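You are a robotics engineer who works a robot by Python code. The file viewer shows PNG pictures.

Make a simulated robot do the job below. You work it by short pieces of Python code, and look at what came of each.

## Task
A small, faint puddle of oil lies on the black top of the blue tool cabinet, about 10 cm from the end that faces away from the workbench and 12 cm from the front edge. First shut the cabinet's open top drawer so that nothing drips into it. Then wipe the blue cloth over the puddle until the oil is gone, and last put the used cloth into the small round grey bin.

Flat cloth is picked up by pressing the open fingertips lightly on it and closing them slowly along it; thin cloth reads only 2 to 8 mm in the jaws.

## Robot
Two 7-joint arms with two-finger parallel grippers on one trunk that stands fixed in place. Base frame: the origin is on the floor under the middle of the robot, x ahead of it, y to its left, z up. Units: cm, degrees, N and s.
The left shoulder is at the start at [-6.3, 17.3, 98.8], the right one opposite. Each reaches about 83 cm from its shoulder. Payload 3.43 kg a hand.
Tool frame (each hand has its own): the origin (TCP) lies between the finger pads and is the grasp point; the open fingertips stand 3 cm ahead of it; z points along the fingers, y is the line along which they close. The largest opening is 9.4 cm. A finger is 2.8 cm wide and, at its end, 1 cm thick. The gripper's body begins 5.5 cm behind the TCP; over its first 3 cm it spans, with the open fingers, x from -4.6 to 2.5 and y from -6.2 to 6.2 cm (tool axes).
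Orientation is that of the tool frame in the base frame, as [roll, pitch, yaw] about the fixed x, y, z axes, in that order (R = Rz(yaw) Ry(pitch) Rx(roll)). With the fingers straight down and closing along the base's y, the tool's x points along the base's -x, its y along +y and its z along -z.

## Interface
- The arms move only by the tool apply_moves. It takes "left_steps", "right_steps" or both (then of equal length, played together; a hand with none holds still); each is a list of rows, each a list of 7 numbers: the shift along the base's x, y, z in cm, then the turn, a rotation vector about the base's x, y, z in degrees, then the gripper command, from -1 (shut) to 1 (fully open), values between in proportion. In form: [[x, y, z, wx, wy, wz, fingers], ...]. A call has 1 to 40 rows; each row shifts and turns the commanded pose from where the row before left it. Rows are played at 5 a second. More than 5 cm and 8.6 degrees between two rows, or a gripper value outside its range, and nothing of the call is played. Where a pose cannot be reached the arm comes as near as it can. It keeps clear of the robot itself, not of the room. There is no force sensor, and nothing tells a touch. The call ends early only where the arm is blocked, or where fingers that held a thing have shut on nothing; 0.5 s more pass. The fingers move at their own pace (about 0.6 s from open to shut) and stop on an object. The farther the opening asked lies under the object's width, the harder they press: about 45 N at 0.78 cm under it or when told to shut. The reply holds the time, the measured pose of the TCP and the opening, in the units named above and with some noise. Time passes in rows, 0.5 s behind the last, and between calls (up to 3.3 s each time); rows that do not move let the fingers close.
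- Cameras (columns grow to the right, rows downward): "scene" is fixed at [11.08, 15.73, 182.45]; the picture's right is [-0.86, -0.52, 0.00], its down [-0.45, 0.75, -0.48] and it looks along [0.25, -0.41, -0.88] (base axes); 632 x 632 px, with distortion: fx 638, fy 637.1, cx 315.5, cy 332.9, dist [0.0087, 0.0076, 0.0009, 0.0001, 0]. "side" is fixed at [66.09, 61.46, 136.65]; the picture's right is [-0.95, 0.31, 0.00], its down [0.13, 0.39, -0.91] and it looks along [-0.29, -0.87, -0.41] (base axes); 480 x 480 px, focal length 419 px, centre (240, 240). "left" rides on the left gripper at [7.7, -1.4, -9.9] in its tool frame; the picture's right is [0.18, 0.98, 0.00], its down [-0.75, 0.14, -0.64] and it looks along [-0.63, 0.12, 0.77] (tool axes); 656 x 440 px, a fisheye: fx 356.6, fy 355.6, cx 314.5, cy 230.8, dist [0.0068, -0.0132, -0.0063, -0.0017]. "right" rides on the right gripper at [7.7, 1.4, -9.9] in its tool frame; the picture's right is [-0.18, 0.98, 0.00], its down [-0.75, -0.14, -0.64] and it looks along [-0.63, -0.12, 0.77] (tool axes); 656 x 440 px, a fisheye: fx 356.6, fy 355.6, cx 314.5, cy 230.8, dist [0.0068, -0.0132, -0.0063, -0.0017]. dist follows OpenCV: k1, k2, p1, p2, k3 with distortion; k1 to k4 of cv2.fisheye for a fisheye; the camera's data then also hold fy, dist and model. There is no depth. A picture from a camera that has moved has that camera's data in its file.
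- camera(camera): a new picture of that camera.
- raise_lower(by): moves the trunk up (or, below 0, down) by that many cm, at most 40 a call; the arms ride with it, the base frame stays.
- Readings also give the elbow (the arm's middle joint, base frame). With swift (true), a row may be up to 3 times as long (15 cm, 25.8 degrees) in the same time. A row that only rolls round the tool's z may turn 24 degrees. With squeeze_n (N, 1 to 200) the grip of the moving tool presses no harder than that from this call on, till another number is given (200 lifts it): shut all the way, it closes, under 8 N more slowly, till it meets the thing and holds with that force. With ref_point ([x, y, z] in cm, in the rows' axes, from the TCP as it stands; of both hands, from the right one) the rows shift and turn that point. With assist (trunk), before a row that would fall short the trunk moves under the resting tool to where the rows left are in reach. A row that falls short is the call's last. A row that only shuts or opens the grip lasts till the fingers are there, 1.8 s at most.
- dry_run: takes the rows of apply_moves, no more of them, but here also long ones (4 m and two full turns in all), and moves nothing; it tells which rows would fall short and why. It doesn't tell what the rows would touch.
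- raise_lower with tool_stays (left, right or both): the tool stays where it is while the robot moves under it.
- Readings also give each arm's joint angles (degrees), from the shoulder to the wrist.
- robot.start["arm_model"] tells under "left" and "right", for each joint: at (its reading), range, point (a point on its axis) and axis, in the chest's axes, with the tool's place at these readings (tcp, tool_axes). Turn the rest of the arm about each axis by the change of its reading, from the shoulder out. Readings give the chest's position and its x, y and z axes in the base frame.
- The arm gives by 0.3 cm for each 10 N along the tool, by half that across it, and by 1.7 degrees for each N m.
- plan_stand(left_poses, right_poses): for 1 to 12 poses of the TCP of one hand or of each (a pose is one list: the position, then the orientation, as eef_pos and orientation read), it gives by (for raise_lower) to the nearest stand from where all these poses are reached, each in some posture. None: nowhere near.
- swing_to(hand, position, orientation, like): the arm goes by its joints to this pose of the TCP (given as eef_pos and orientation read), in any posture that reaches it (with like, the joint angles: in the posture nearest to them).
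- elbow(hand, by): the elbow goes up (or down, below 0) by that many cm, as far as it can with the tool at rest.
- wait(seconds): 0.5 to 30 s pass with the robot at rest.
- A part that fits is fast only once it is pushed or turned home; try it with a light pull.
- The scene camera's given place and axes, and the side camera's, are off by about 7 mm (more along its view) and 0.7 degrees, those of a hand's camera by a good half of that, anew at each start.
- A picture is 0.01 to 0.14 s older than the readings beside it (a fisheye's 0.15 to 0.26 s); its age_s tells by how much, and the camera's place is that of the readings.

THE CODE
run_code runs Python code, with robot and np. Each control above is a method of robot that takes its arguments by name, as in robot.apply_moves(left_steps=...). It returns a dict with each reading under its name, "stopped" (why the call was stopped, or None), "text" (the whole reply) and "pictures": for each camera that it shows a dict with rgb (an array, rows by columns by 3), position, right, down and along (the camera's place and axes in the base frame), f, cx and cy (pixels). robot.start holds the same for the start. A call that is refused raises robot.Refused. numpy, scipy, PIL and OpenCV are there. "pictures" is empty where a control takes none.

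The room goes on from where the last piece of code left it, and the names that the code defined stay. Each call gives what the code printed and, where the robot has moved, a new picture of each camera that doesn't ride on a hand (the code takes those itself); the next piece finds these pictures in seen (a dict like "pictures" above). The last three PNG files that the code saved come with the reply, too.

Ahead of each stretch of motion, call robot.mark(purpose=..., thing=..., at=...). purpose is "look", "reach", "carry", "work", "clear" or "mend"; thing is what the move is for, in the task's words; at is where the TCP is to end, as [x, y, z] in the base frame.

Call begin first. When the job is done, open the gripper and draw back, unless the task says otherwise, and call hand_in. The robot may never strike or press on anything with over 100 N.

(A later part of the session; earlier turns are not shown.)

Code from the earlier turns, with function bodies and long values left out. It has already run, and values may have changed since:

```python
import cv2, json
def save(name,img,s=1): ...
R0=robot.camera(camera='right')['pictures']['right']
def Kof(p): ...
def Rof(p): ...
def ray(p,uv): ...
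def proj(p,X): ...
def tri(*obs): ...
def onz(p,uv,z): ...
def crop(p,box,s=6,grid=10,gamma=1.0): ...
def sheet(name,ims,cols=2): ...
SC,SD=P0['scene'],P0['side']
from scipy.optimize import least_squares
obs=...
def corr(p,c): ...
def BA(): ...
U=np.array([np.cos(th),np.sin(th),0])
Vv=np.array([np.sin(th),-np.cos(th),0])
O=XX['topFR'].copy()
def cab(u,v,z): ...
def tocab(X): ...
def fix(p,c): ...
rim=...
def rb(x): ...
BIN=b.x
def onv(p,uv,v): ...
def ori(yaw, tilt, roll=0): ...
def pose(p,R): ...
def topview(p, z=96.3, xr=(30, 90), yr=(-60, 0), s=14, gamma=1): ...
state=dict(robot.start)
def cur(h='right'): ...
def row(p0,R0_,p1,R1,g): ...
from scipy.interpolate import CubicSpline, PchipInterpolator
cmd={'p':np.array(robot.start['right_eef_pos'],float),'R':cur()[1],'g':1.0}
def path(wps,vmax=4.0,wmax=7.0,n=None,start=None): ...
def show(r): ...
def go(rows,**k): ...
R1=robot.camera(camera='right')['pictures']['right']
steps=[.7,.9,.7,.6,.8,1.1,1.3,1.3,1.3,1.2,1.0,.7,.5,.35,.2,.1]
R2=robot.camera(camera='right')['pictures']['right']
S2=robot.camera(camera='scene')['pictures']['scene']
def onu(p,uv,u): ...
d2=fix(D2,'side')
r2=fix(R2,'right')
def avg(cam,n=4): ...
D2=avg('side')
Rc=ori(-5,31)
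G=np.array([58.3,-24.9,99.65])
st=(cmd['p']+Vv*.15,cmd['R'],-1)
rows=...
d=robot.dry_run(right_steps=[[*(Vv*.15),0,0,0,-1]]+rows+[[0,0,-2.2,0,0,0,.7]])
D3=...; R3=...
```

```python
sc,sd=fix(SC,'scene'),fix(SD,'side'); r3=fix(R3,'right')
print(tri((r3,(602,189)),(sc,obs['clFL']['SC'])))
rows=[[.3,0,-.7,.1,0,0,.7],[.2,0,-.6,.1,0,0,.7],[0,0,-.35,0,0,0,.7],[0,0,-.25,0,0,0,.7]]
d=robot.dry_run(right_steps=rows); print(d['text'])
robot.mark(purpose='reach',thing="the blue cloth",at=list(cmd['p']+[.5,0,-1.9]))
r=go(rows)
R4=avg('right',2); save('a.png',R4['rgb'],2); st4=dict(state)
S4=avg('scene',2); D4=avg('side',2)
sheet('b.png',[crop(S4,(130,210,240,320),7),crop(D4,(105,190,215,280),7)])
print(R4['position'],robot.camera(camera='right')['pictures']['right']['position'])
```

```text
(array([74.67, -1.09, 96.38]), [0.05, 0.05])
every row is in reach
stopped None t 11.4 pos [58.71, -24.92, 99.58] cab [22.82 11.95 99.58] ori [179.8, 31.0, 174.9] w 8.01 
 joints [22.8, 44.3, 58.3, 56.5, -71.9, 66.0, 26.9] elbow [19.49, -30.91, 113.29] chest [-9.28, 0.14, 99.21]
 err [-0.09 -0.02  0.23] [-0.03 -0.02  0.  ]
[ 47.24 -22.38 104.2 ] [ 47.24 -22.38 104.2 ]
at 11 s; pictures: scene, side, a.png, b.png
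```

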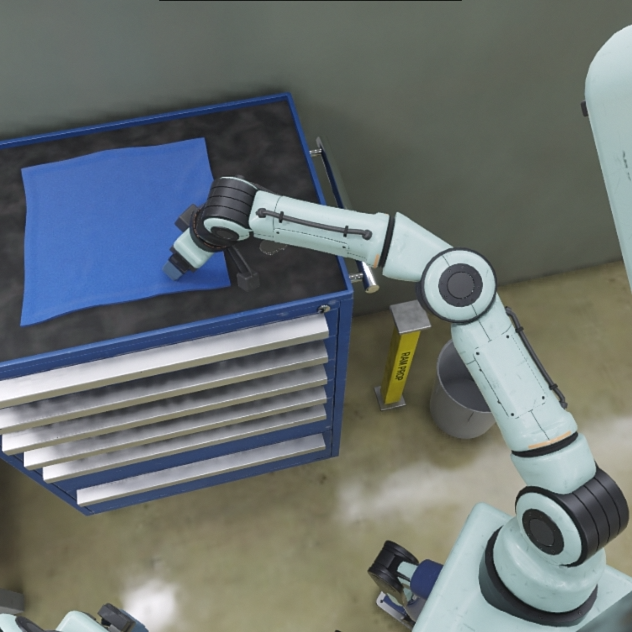

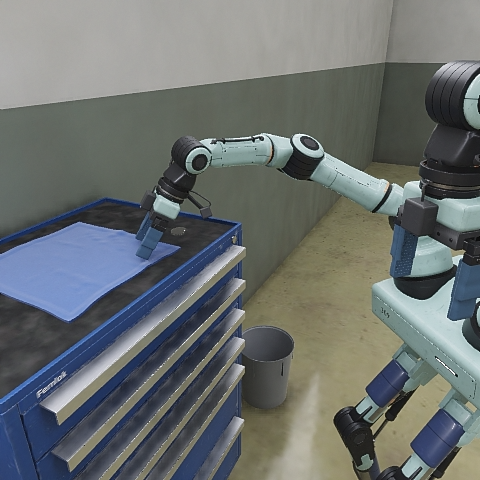

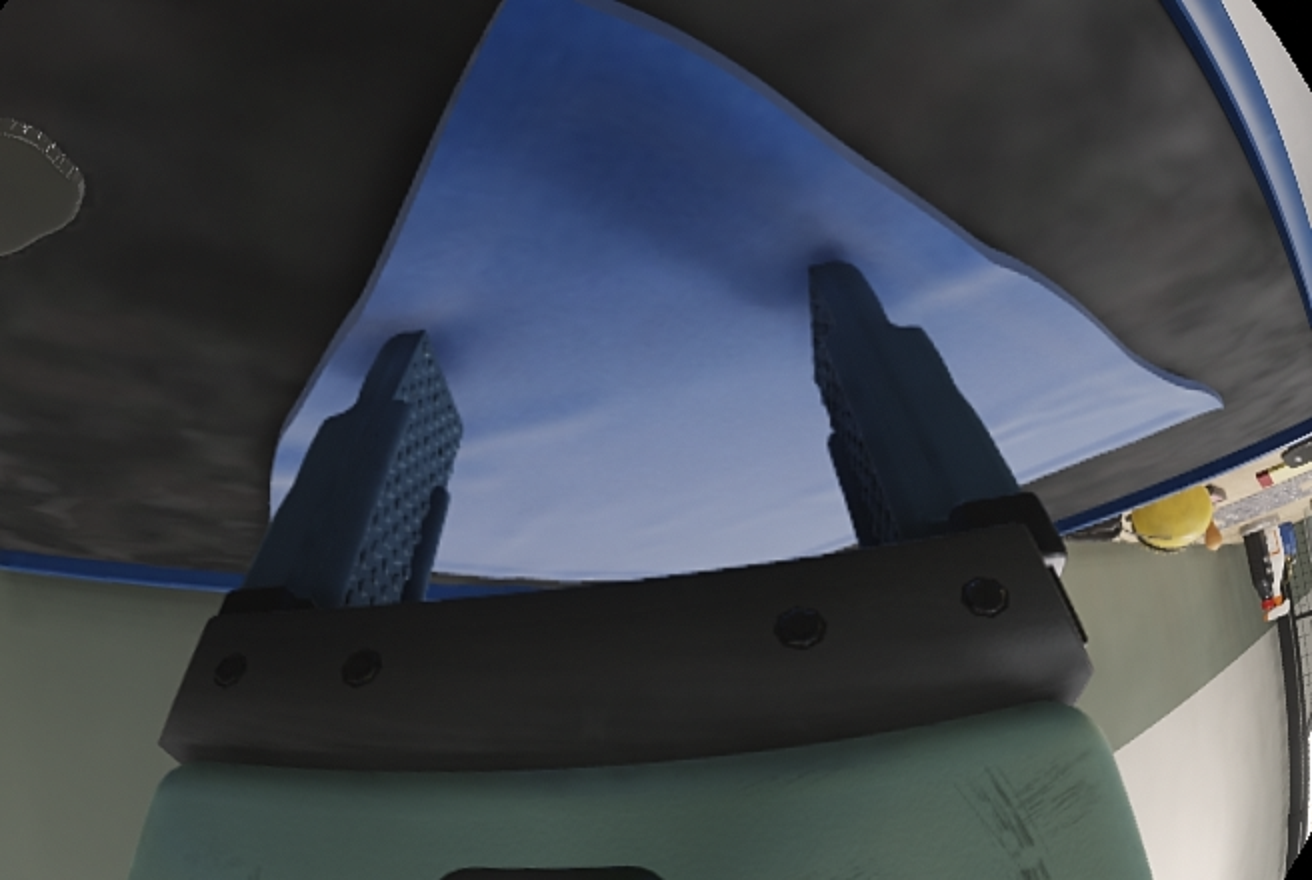

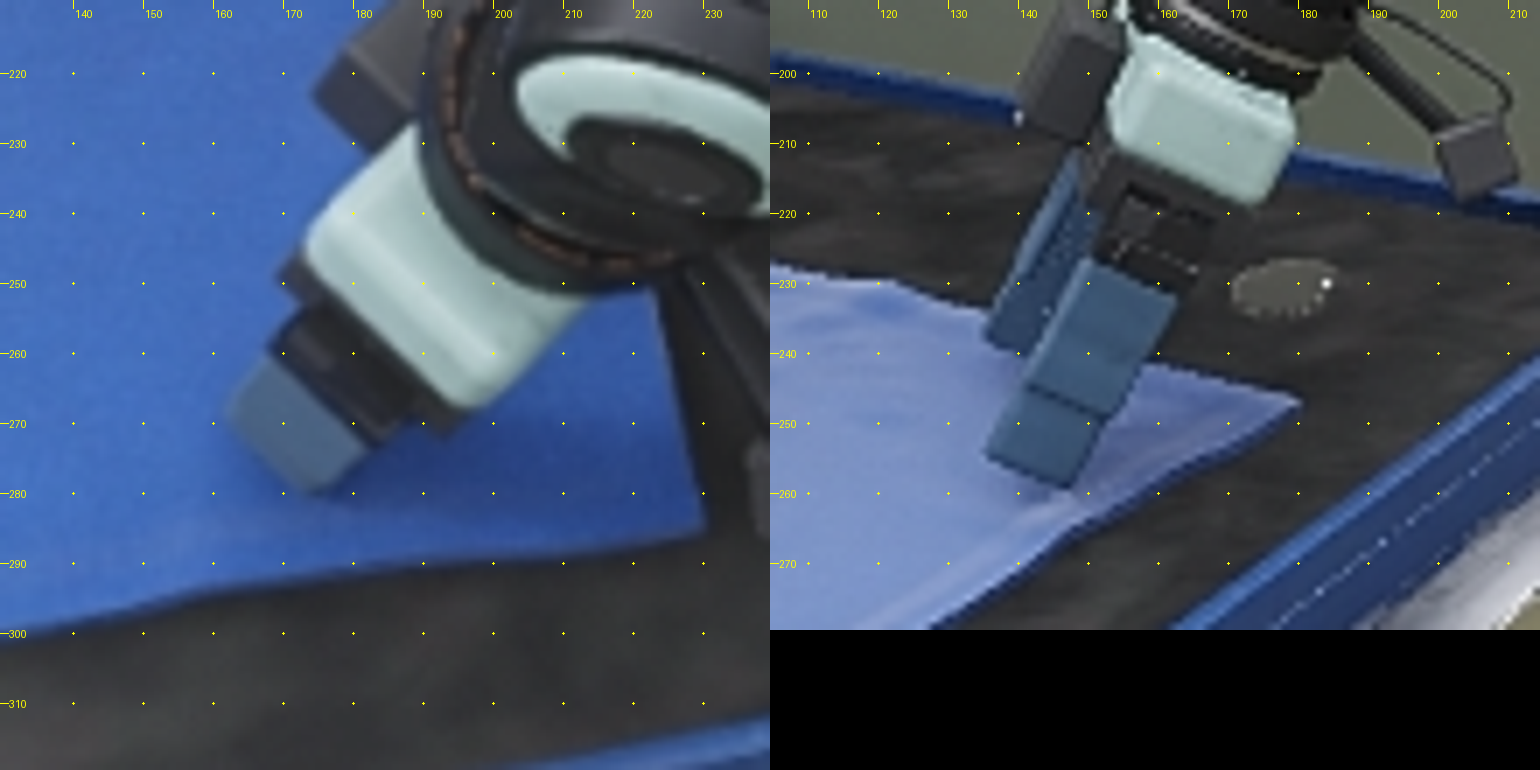

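```python
gs=np.linspace(.7,-1,13)[1:]
rows=[[0,0,-.15,0,0,0,.7]]+[[0,0,0,0,0,0,float(g)] for g in gs]
robot.mark(purpose='reach',thing="the blue cloth",at=list(cmd['p']+[0,0,-.15]))
r=go(rows)
def look(boxS=(130,170,350,330),boxD=(90,170,250,290)):
    global Rn,Sn,Dn
    Rn=avg('right',2); save('a.png',Rn['rgb'],2)
    Sn=avg('scene',3); Dn=avg('side',3)
    sheet('b.png',[crop(Sn,boxS,4,grid=20),crop(Dn,boxD,5,grid=20)])
look()
```

```text
stopped None t 20.3 pos [58.71, -24.91, 99.54] cab [22.83 11.95 99.54] ori [179.8, 31.3, 175.0] w 0.63 
 joints [23.1, 44.1, 58.3, 57.1, -71.8, 65.3, 26.9] elbow [19.28, -31.03, 112.99] chest [-9.29, 0.14, 99.2]
 err [-0.09 -0.01  0.34] [-0.06 -0.31  0.1 ]
at 20 s; pictures: scene, side, a.png, b.png
```

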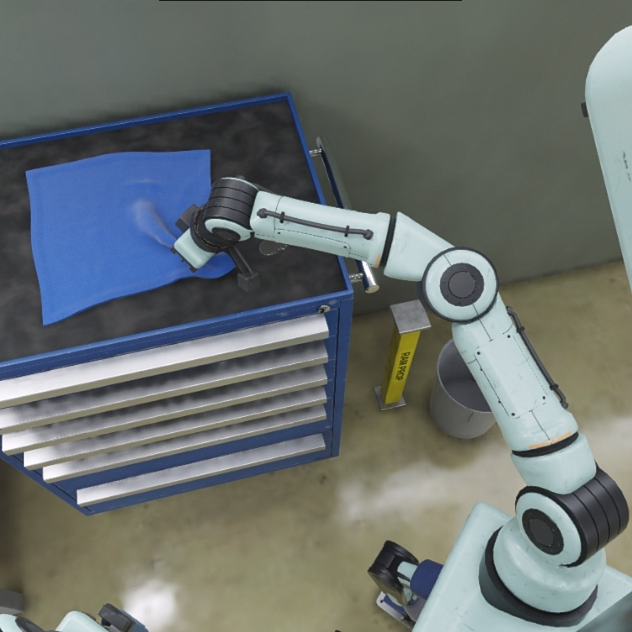

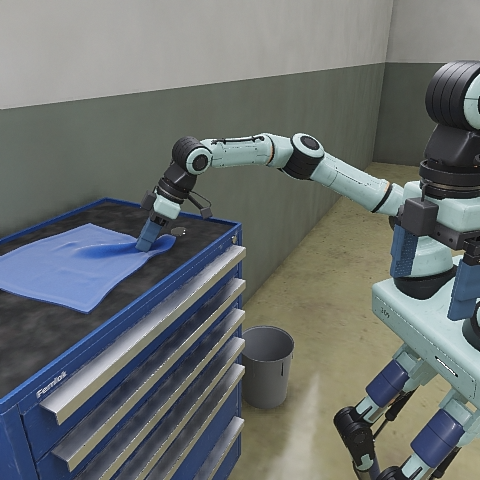

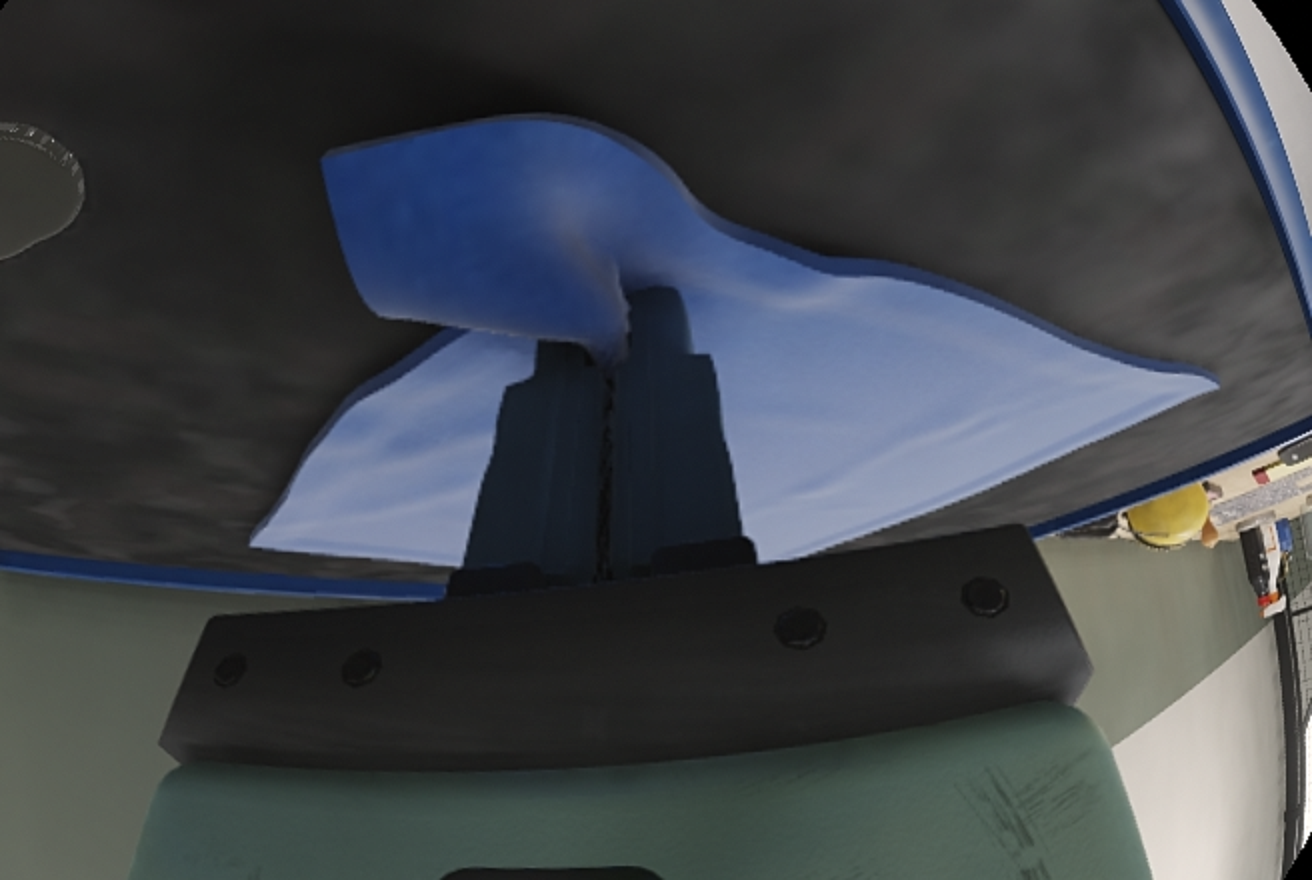

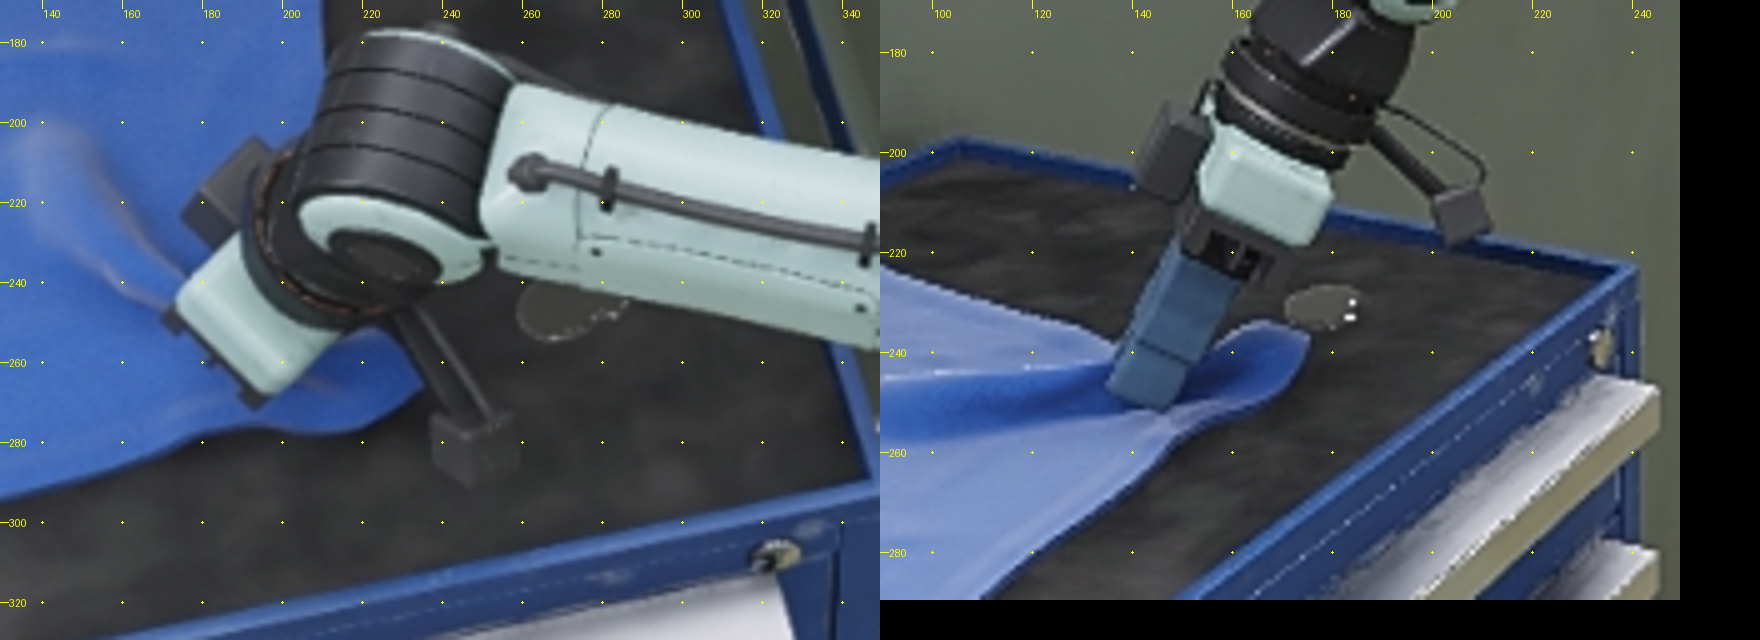

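```python
off=np.array([.43,-.04,0])
def W(u,v,z): return cab(u,v,z)-off
print(tocab(cmd['p']+off))
rows=path([(W(21.5,12.4,99.6),Rc,-1),(W(15,12.7,99.45),Rc,-1),(W(12.5,12.7,99.3),Rc,-1),(W(6,12.7,99.3),Rc,-1)],vmax=1.2)
print(len(rows)); d=robot.dry_run(right_steps=rows); print(d['text'])
if 'every row' in d['text']:
    robot.mark(purpose='work',thing="the puddle of oil",at=list(W(6,12.7,99.4)))
    r=go(rows); look((150,170,370,330))
```

```text
[23.17 12.33 99.2 ]
17
every row is in reach
stopped None t 24.3 pos [46.95, -37.21, 99.51] cab [ 5.81 12.32 99.51] ori [179.7, 31.3, 175.0] w 0.62 
 joints [65.1, 26.9, 74.1, 85.8, -56.4, 50.9, 18.3] elbow [6.47, -38.67, 119.21] chest [-9.27, 0.17, 99.21]
 err [0.03 0.09 0.21] [ 0.23 -0.32  0.16]
at 24 s; pictures: scene, side, a.png, b.png
```

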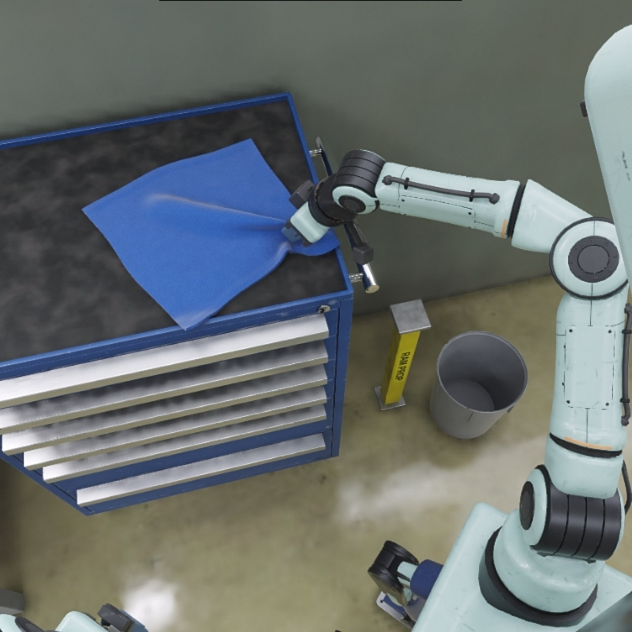

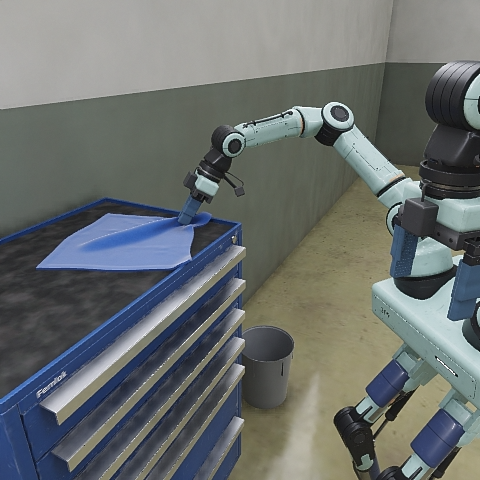

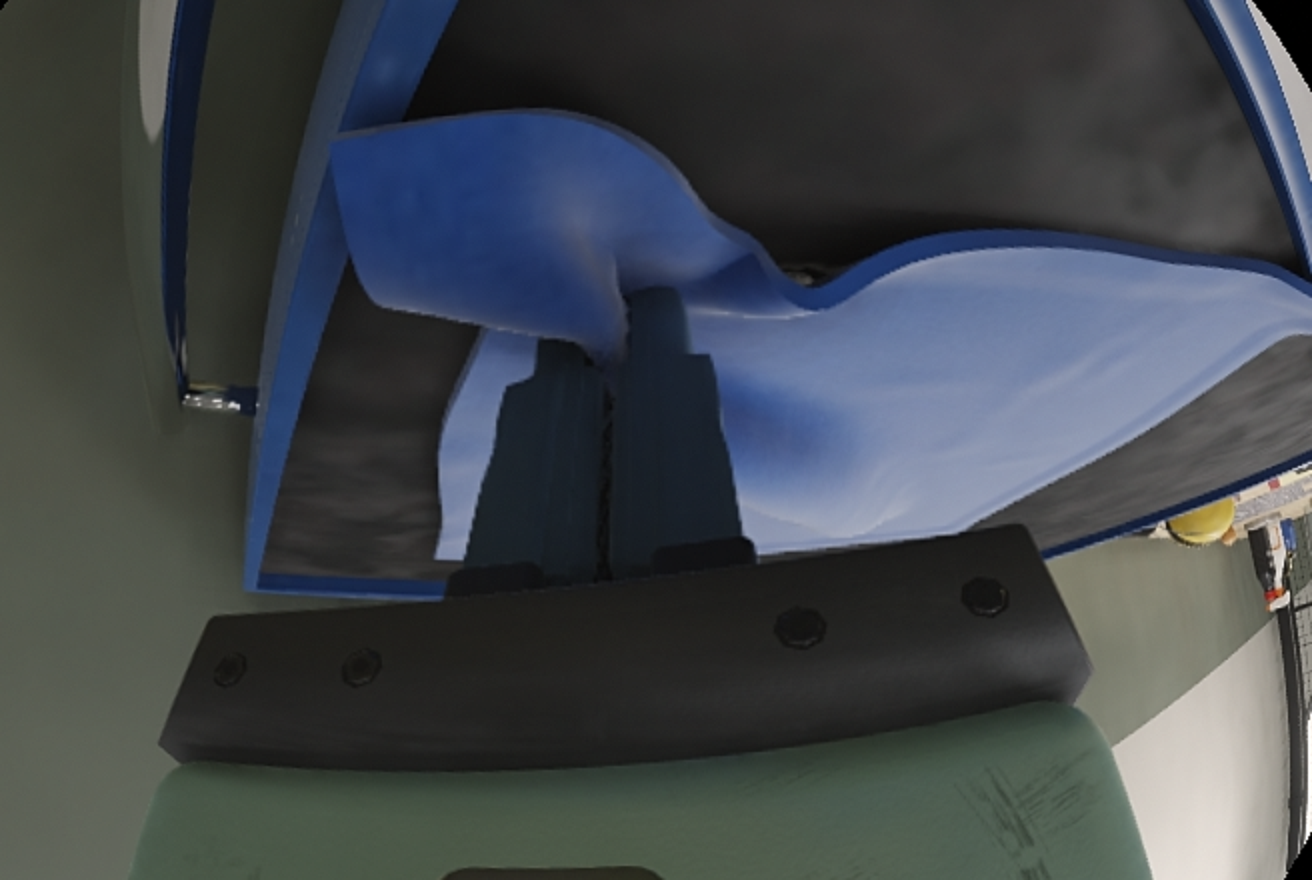

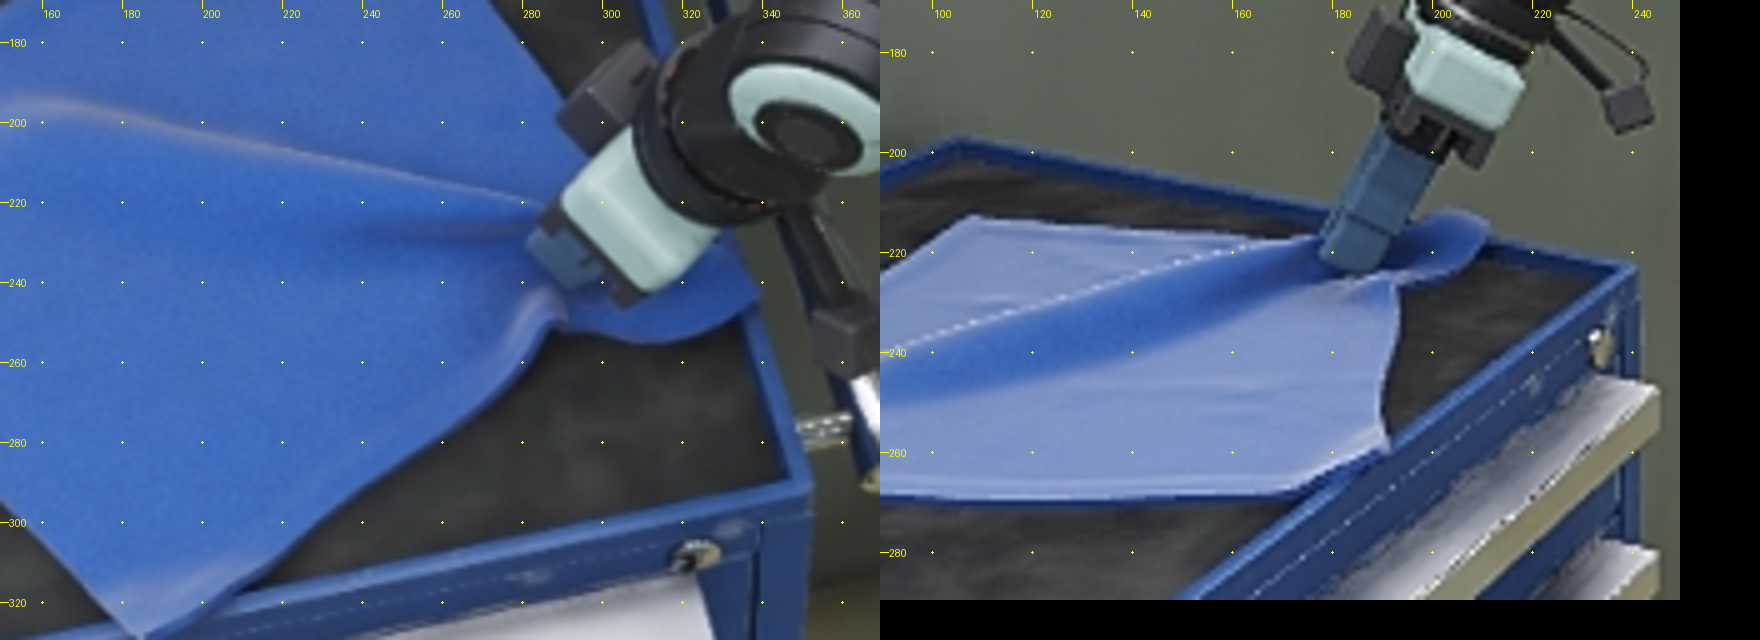

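```python
pts=[(6,12.7),(6.3,11.5),(7.6,10.7),(10,10.6),(12.4,10.8),(13.8,12.4),(12.6,14.1),(10,14.4),(7.6,14.2),(6.4,12.9),(7.6,11.6),(10,11.5),(12.4,11.6),(13.5,12.5),(12.4,13.4),(10,13.5),(7.7,13.3),(6.6,12.3),(7.8,11.4),(10,12.0),(13,13),(16,14.2),(19,15.5)]
pts=np.array(pts); sL=np.r_[0,np.cumsum(np.linalg.norm(np.diff(pts,axis=0),axis=1))]
cs=CubicSpline(sL,pts); N=38
w=np.minimum(np.minimum(np.arange(1,N+1),np.arange(N,0,-1)),2.); t=np.cumsum(w)/w.sum()*sL[-1]
q=cs(t); zz=np.interp(t,[0,sL[-3],sL[-1]],[99.28,99.28,99.7])
PP=[cmd['p']]+[W(a[0],a[1],z) for a,z in zip(q,zz)]
rows=[[*map(float,PP[i+1]-PP[i]),0,0,0,-1] for i in range(N)]
print(sL[-1]); d=robot.dry_run(right_steps=rows); print(d['text'])
if 'every row' in d['text']:
    robot.mark(purpose='work',thing="the puddle of oil",at=list(PP[-1]))
    r=go(rows); look((150,170,370,330))
```

```text
47.63194319755475
every row is in reach
stopped None t 32.3 pos [58.13, -30.11, 99.62] cab [18.74 15.21 99.62] ori [180.0, 31.1, 175.0] w 0.62 
 joints [29.0, 42.9, 59.6, 56.1, -68.5, 64.4, 20.6] elbow [17.97, -33.25, 113.16] chest [-9.27, 0.13, 99.24]
 err [ 0.04 -0.02 -0.08] [-0.01 -0.1   0.  ]
at 32 s; pictures: scene, side, a.png, b.png
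```

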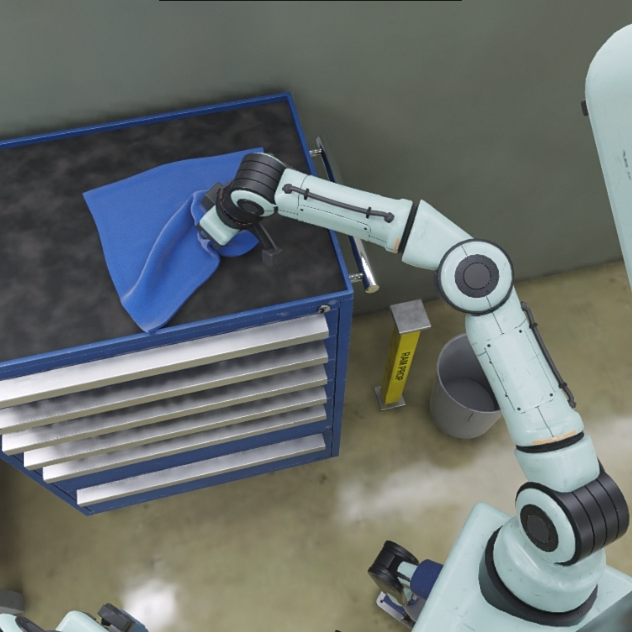

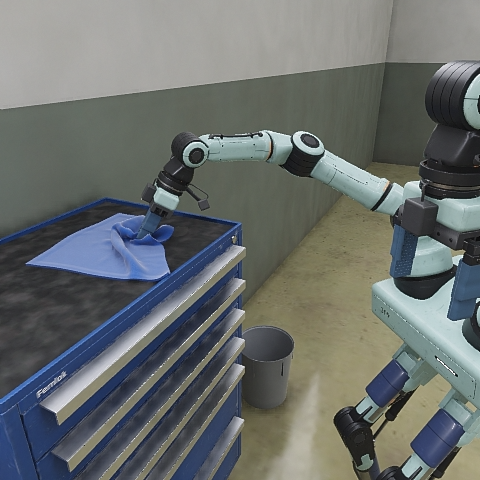

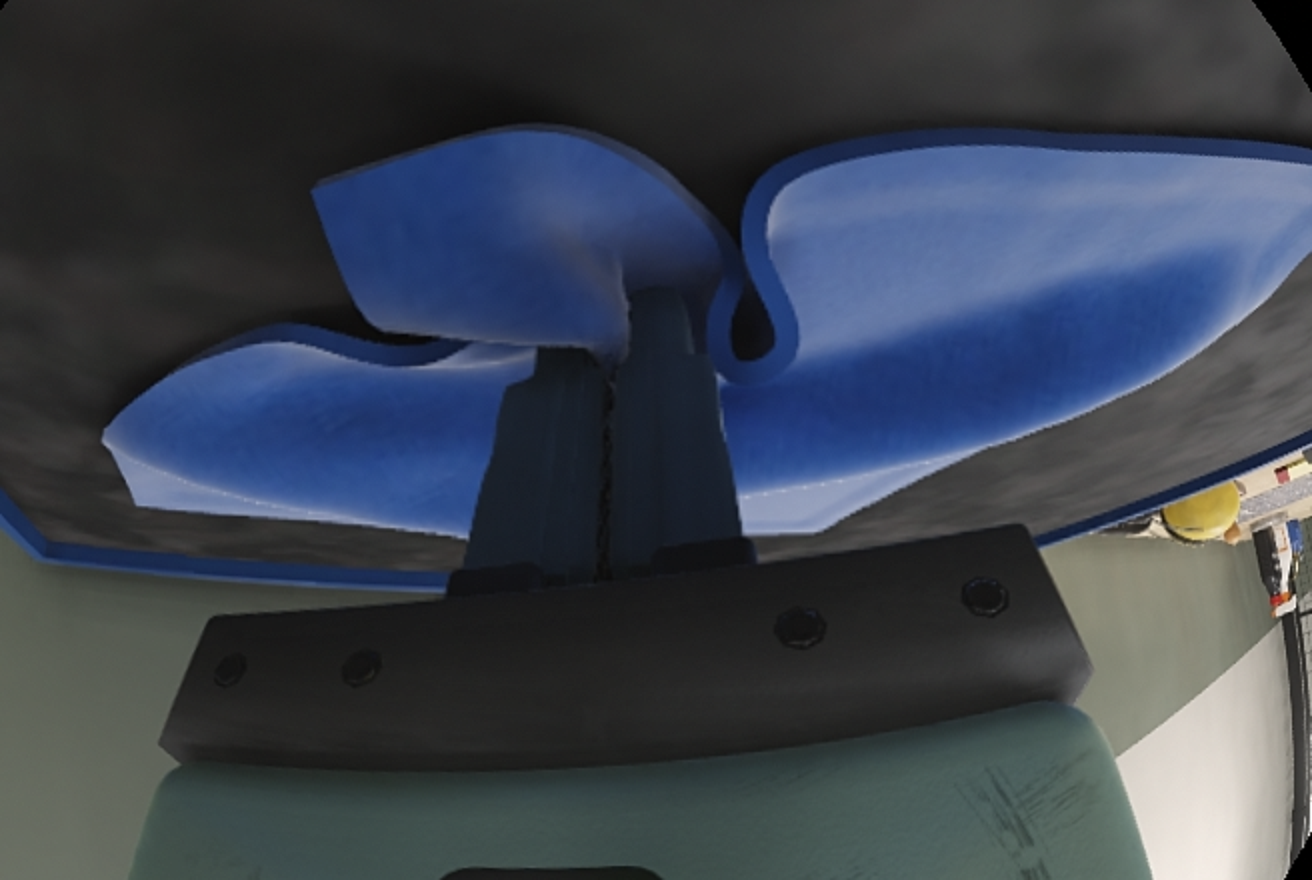

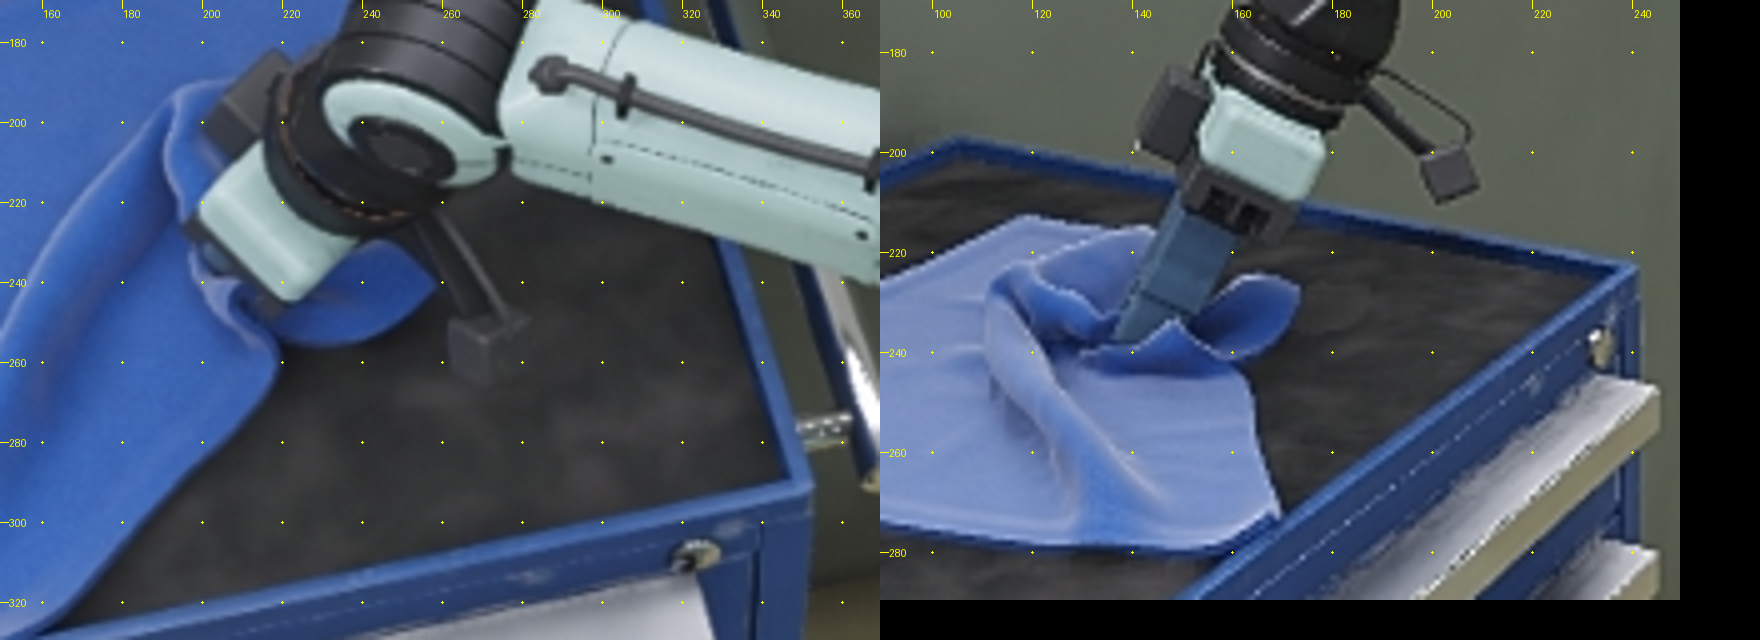

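```python
Rn=avg('right',6); Sn=avg('scene',6); Dn=avg('side',6)
def bright(p,k): q=dict(p); q['rgb']=np.clip(p['rgb'].astype(float)*k,0,255).astype(np.uint8); return q
kw=dict(z=96.05,xr=(40,62),yr=(-46,-24),s=24)
sheet('a.png',[topview(fix(bright(p_,k),c),**kw) for p_,k,c in [(SC,2.5,'scene'),(D3,2.5,'side'),(R3,3,'right'),(Sn,2.5,'scene'),(Dn,2.5,'side'),(Rn,3,'right')]],cols=3)
save('b.png',bright(Rn,3.5)['rgb'],2)
# bin again with more views
sc,sd,r0,r1,r2=fix(SC,'scene'),fix(SD,'side'),fix(R0,'right'),fix(R1,'right'),fix(R2,'right')
rim[3]=[(36.5,75),(45,55),(66,48.5),(95,58),(110.5,85),(100,106),(80,111.3),(50,100)]
def rb(x): return [np.linalg.norm((lambda o,d:o+d*(x[2]-o[2])/d[2])(*ray(p,uv))[:2]-x[:2])-x[3] for i,p in enumerate((sc,sd,r0,r1)) for uv in rim[i]]
b=least_squares(rb,BIN,loss='soft_l1',f_scale=.3); print('bin',b.x.round(2),np.abs(b.fun).max()); BIN=b.x
for z in (80,70,60,50,45,40,35):
    print(z,[(t,robot.plan_stand(right_poses=[pose([BIN[0],BIN[1],z],ori(-70,t))]).get('by')) for t in (0,15,30)])
```

```text
bin [ 11.53 -68.87  26.4   12.06] 0.8576408473788852
80 [(0, 0.0), (15, 0.0), (30, 0.0)]
70 [(0, 0.0), (15, 0.0), (30, 0.0)]
60 [(0, -20.0), (15, -20.0), (30, 0.0)]
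50 [(0, -20.0), (15, -20.0), (30, -10.0)]
45 [(0, -20.0), (15, -20.0), (30, -20.0)]
40 [(0, -20.0), (15, -20.0), (30, -20.0)]
35 [(0, None), (15, -20.0), (30, -20.0)]
at 32 s; pictures: scene, side, a.png, b.png
```

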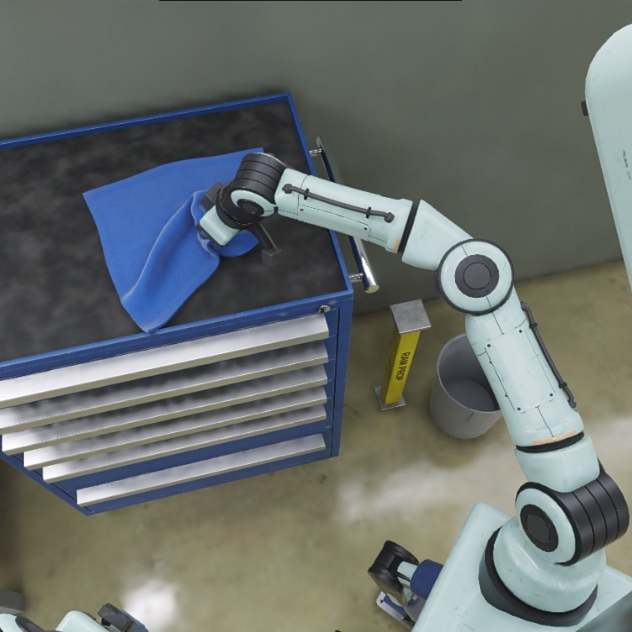

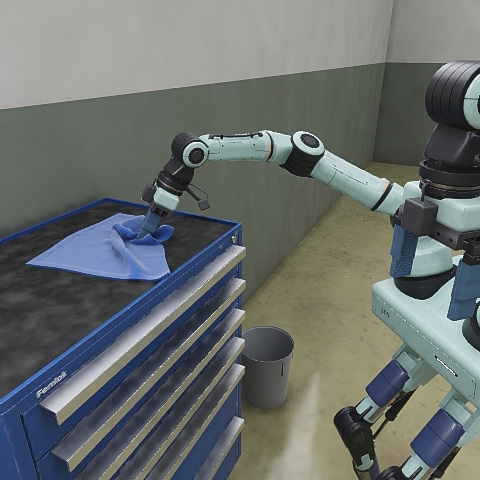

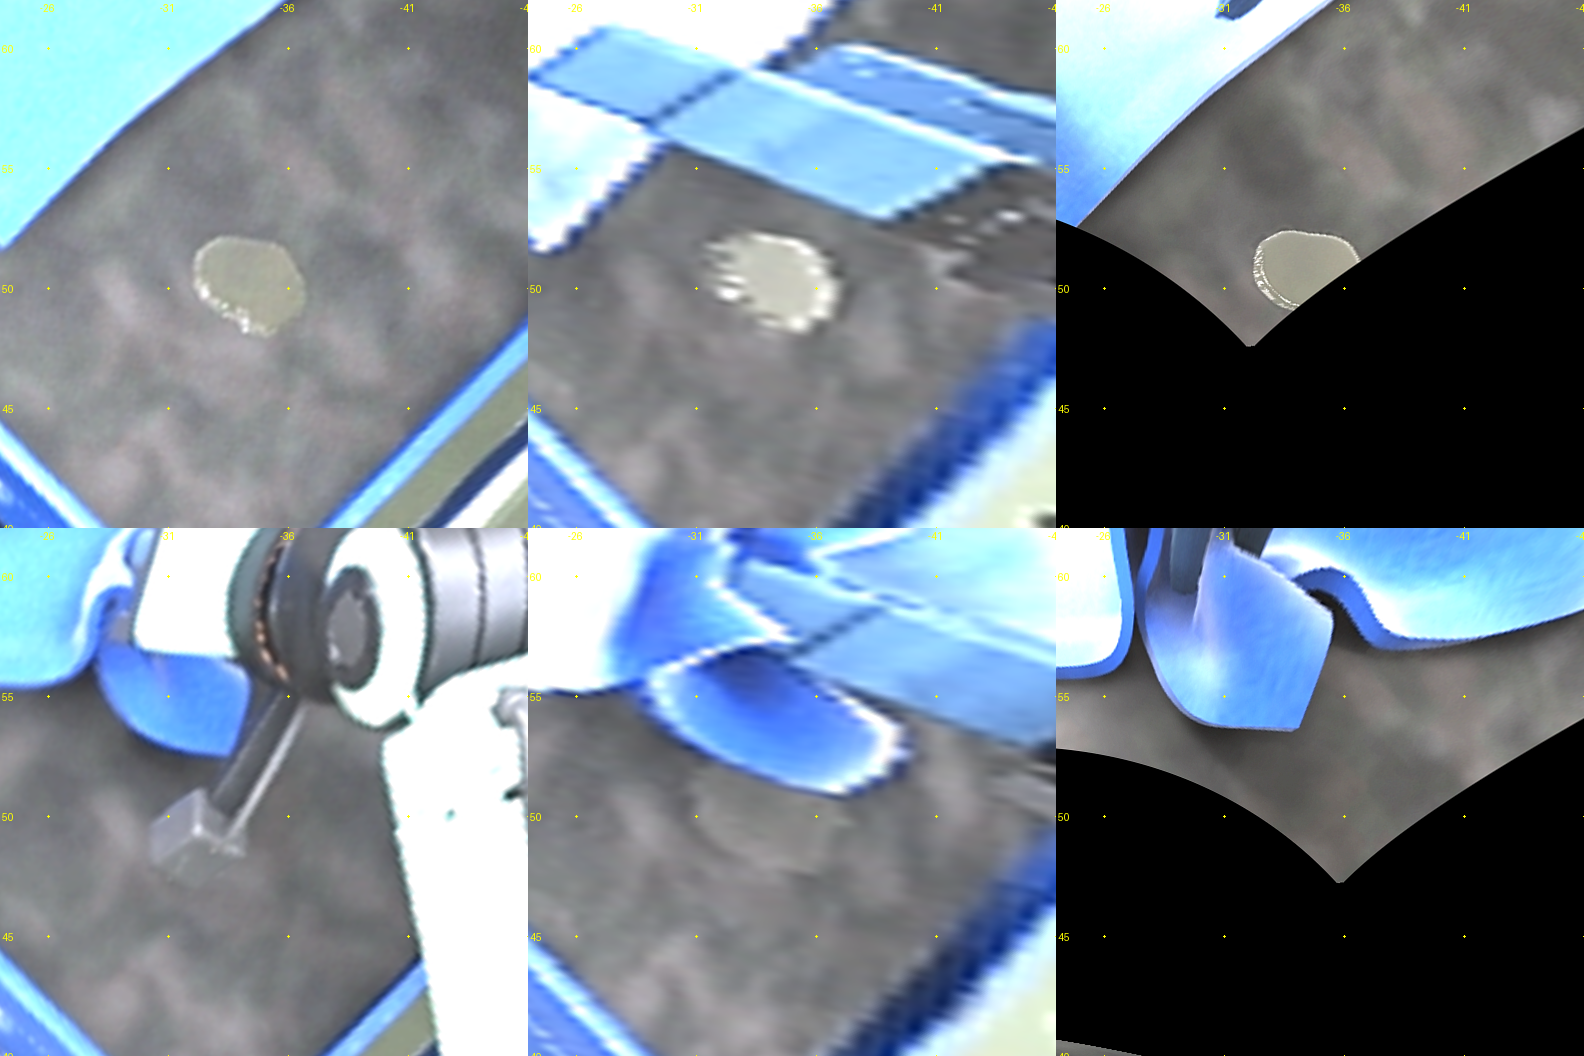

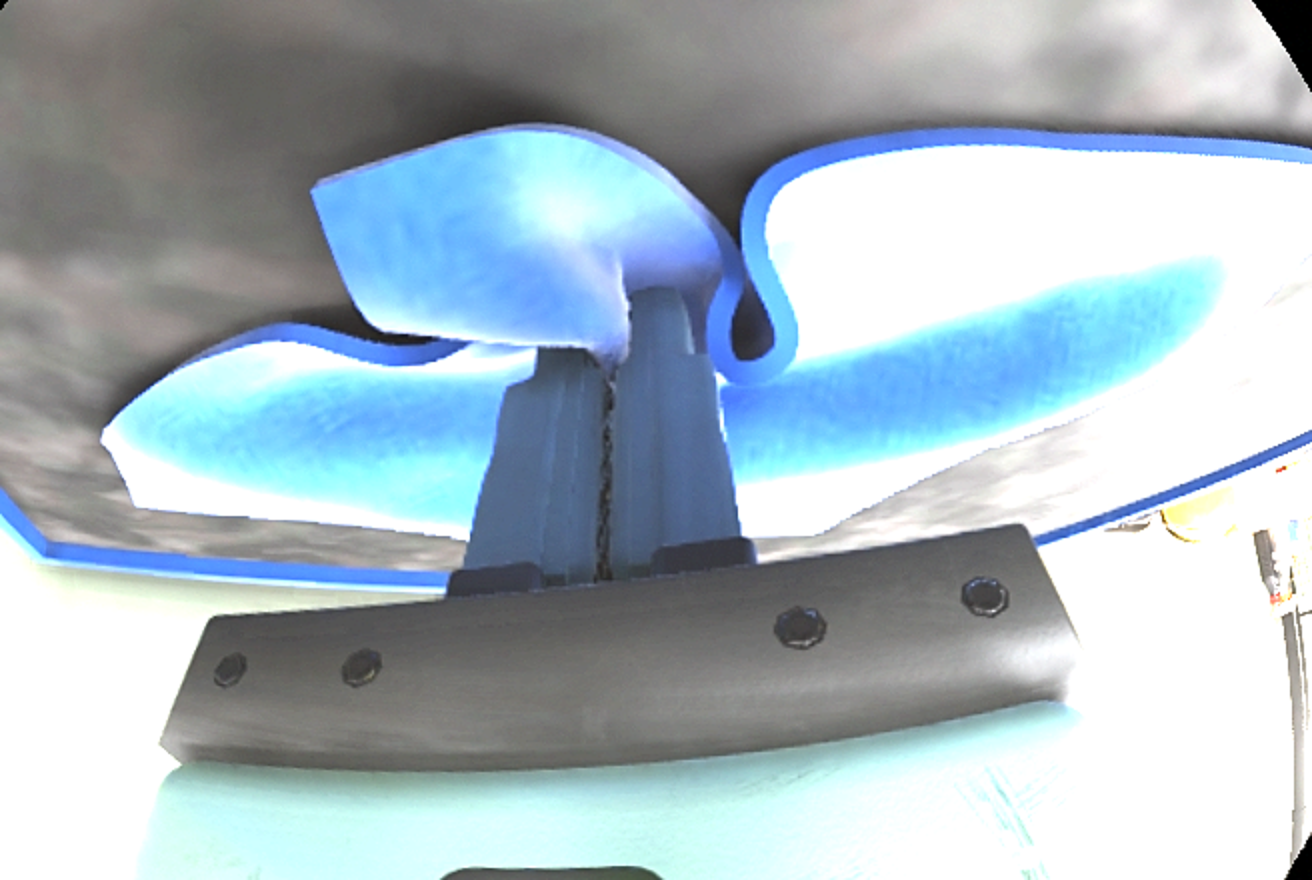

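```python
Dn=avg('side',12); Sn=avg('scene',12); Rn=avg('right',12)
def stretch(p,lo,hi): q=dict(p); q['rgb']=np.clip((p['rgb'].astype(float)-lo)*255/(hi-lo),0,255).astype(np.uint8); return q
sheet('a.png',[crop(stretch(D2,30,100),(155,212,205,250),14),crop(stretch(Dn,30,80),(155,212,205,250),14),crop(stretch(S2,30,90),(245,220,315,274),10),crop(stretch(Sn,30,80),(245,220,315,274),10)])
crop(stretch(Rn,15,50),(0,0,260,170),5,grid=20).save('b.png')
print(proj(fix(Rn,'right'),[cab(*a,96.05) for a in [(12.4,12.6),(11.3,10.8),(7.8,12.1),(9.2,14.5),(11,14.1)]]).round())
```

```text
[[157.  45.]
 [133.  -9.]
 [ 22.  16.]
 [ 59.  73.]
 [108.  71.]]
at 32 s; pictures: a.png, b.png
```

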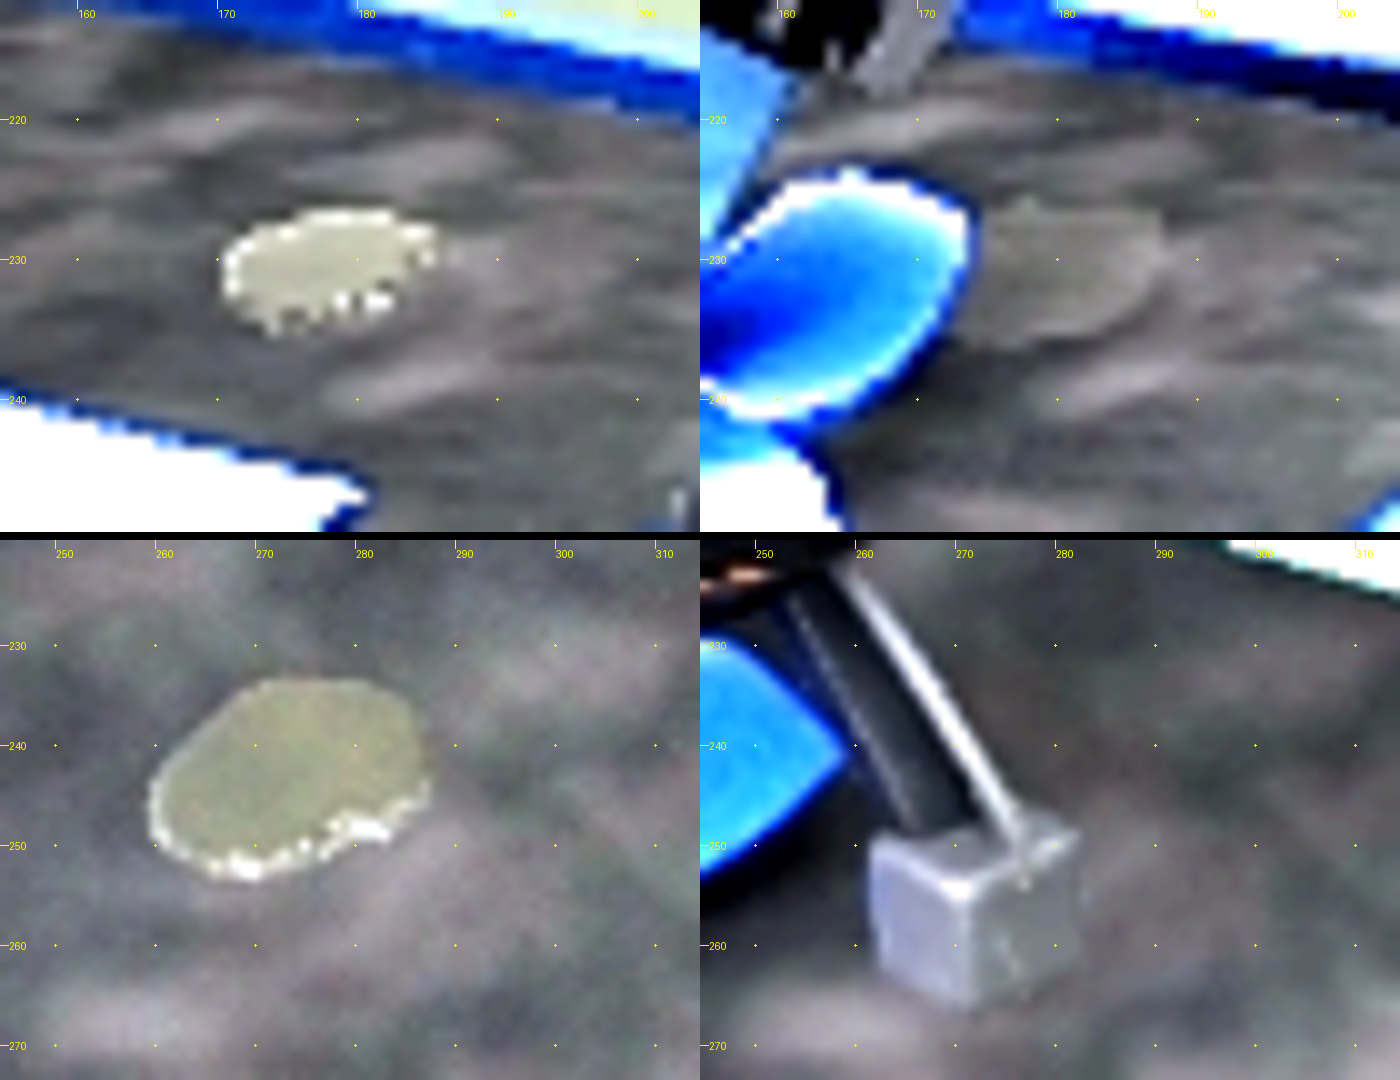

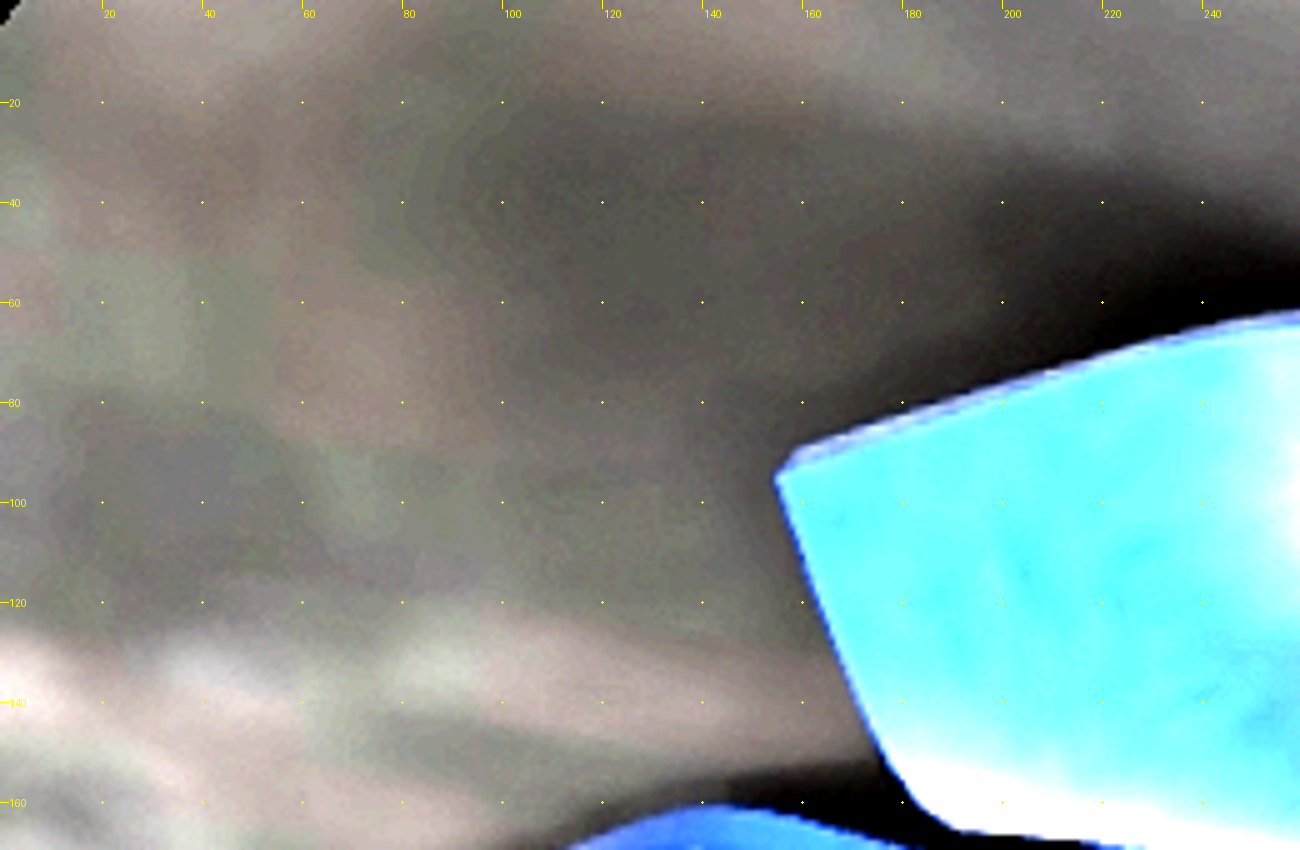

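```python
def chroma(p,sig):
    a=cv2.GaussianBlur(p['rgb'].astype(np.float32),(0,0),sig)
    c=((a[...,0]+a[...,1])/2-a[...,2])/(a.mean(-1)+1)
    q=dict(p); q['c']=c; q['rgb']=cv2.applyColorMap(np.clip((c+.08)/.3*255,0,255).astype(np.uint8),cv2.COLORMAP_TURBO)[...,::-1].copy(); return q
sheet('a.png',[topview(fix(chroma(p_,k),c),**kw) for p_,k,c in [(S2,.8,'scene'),(D2,.5,'side'),(R3,1.5,'right'),(Sn,.8,'scene'),(Dn,.5,'side'),(Rn,1.5,'right')]],cols=3)
Rw1,Sw1,Dw1=Rn,Sn,Dn
```

```text
at 32 s; pictures: a.png
```

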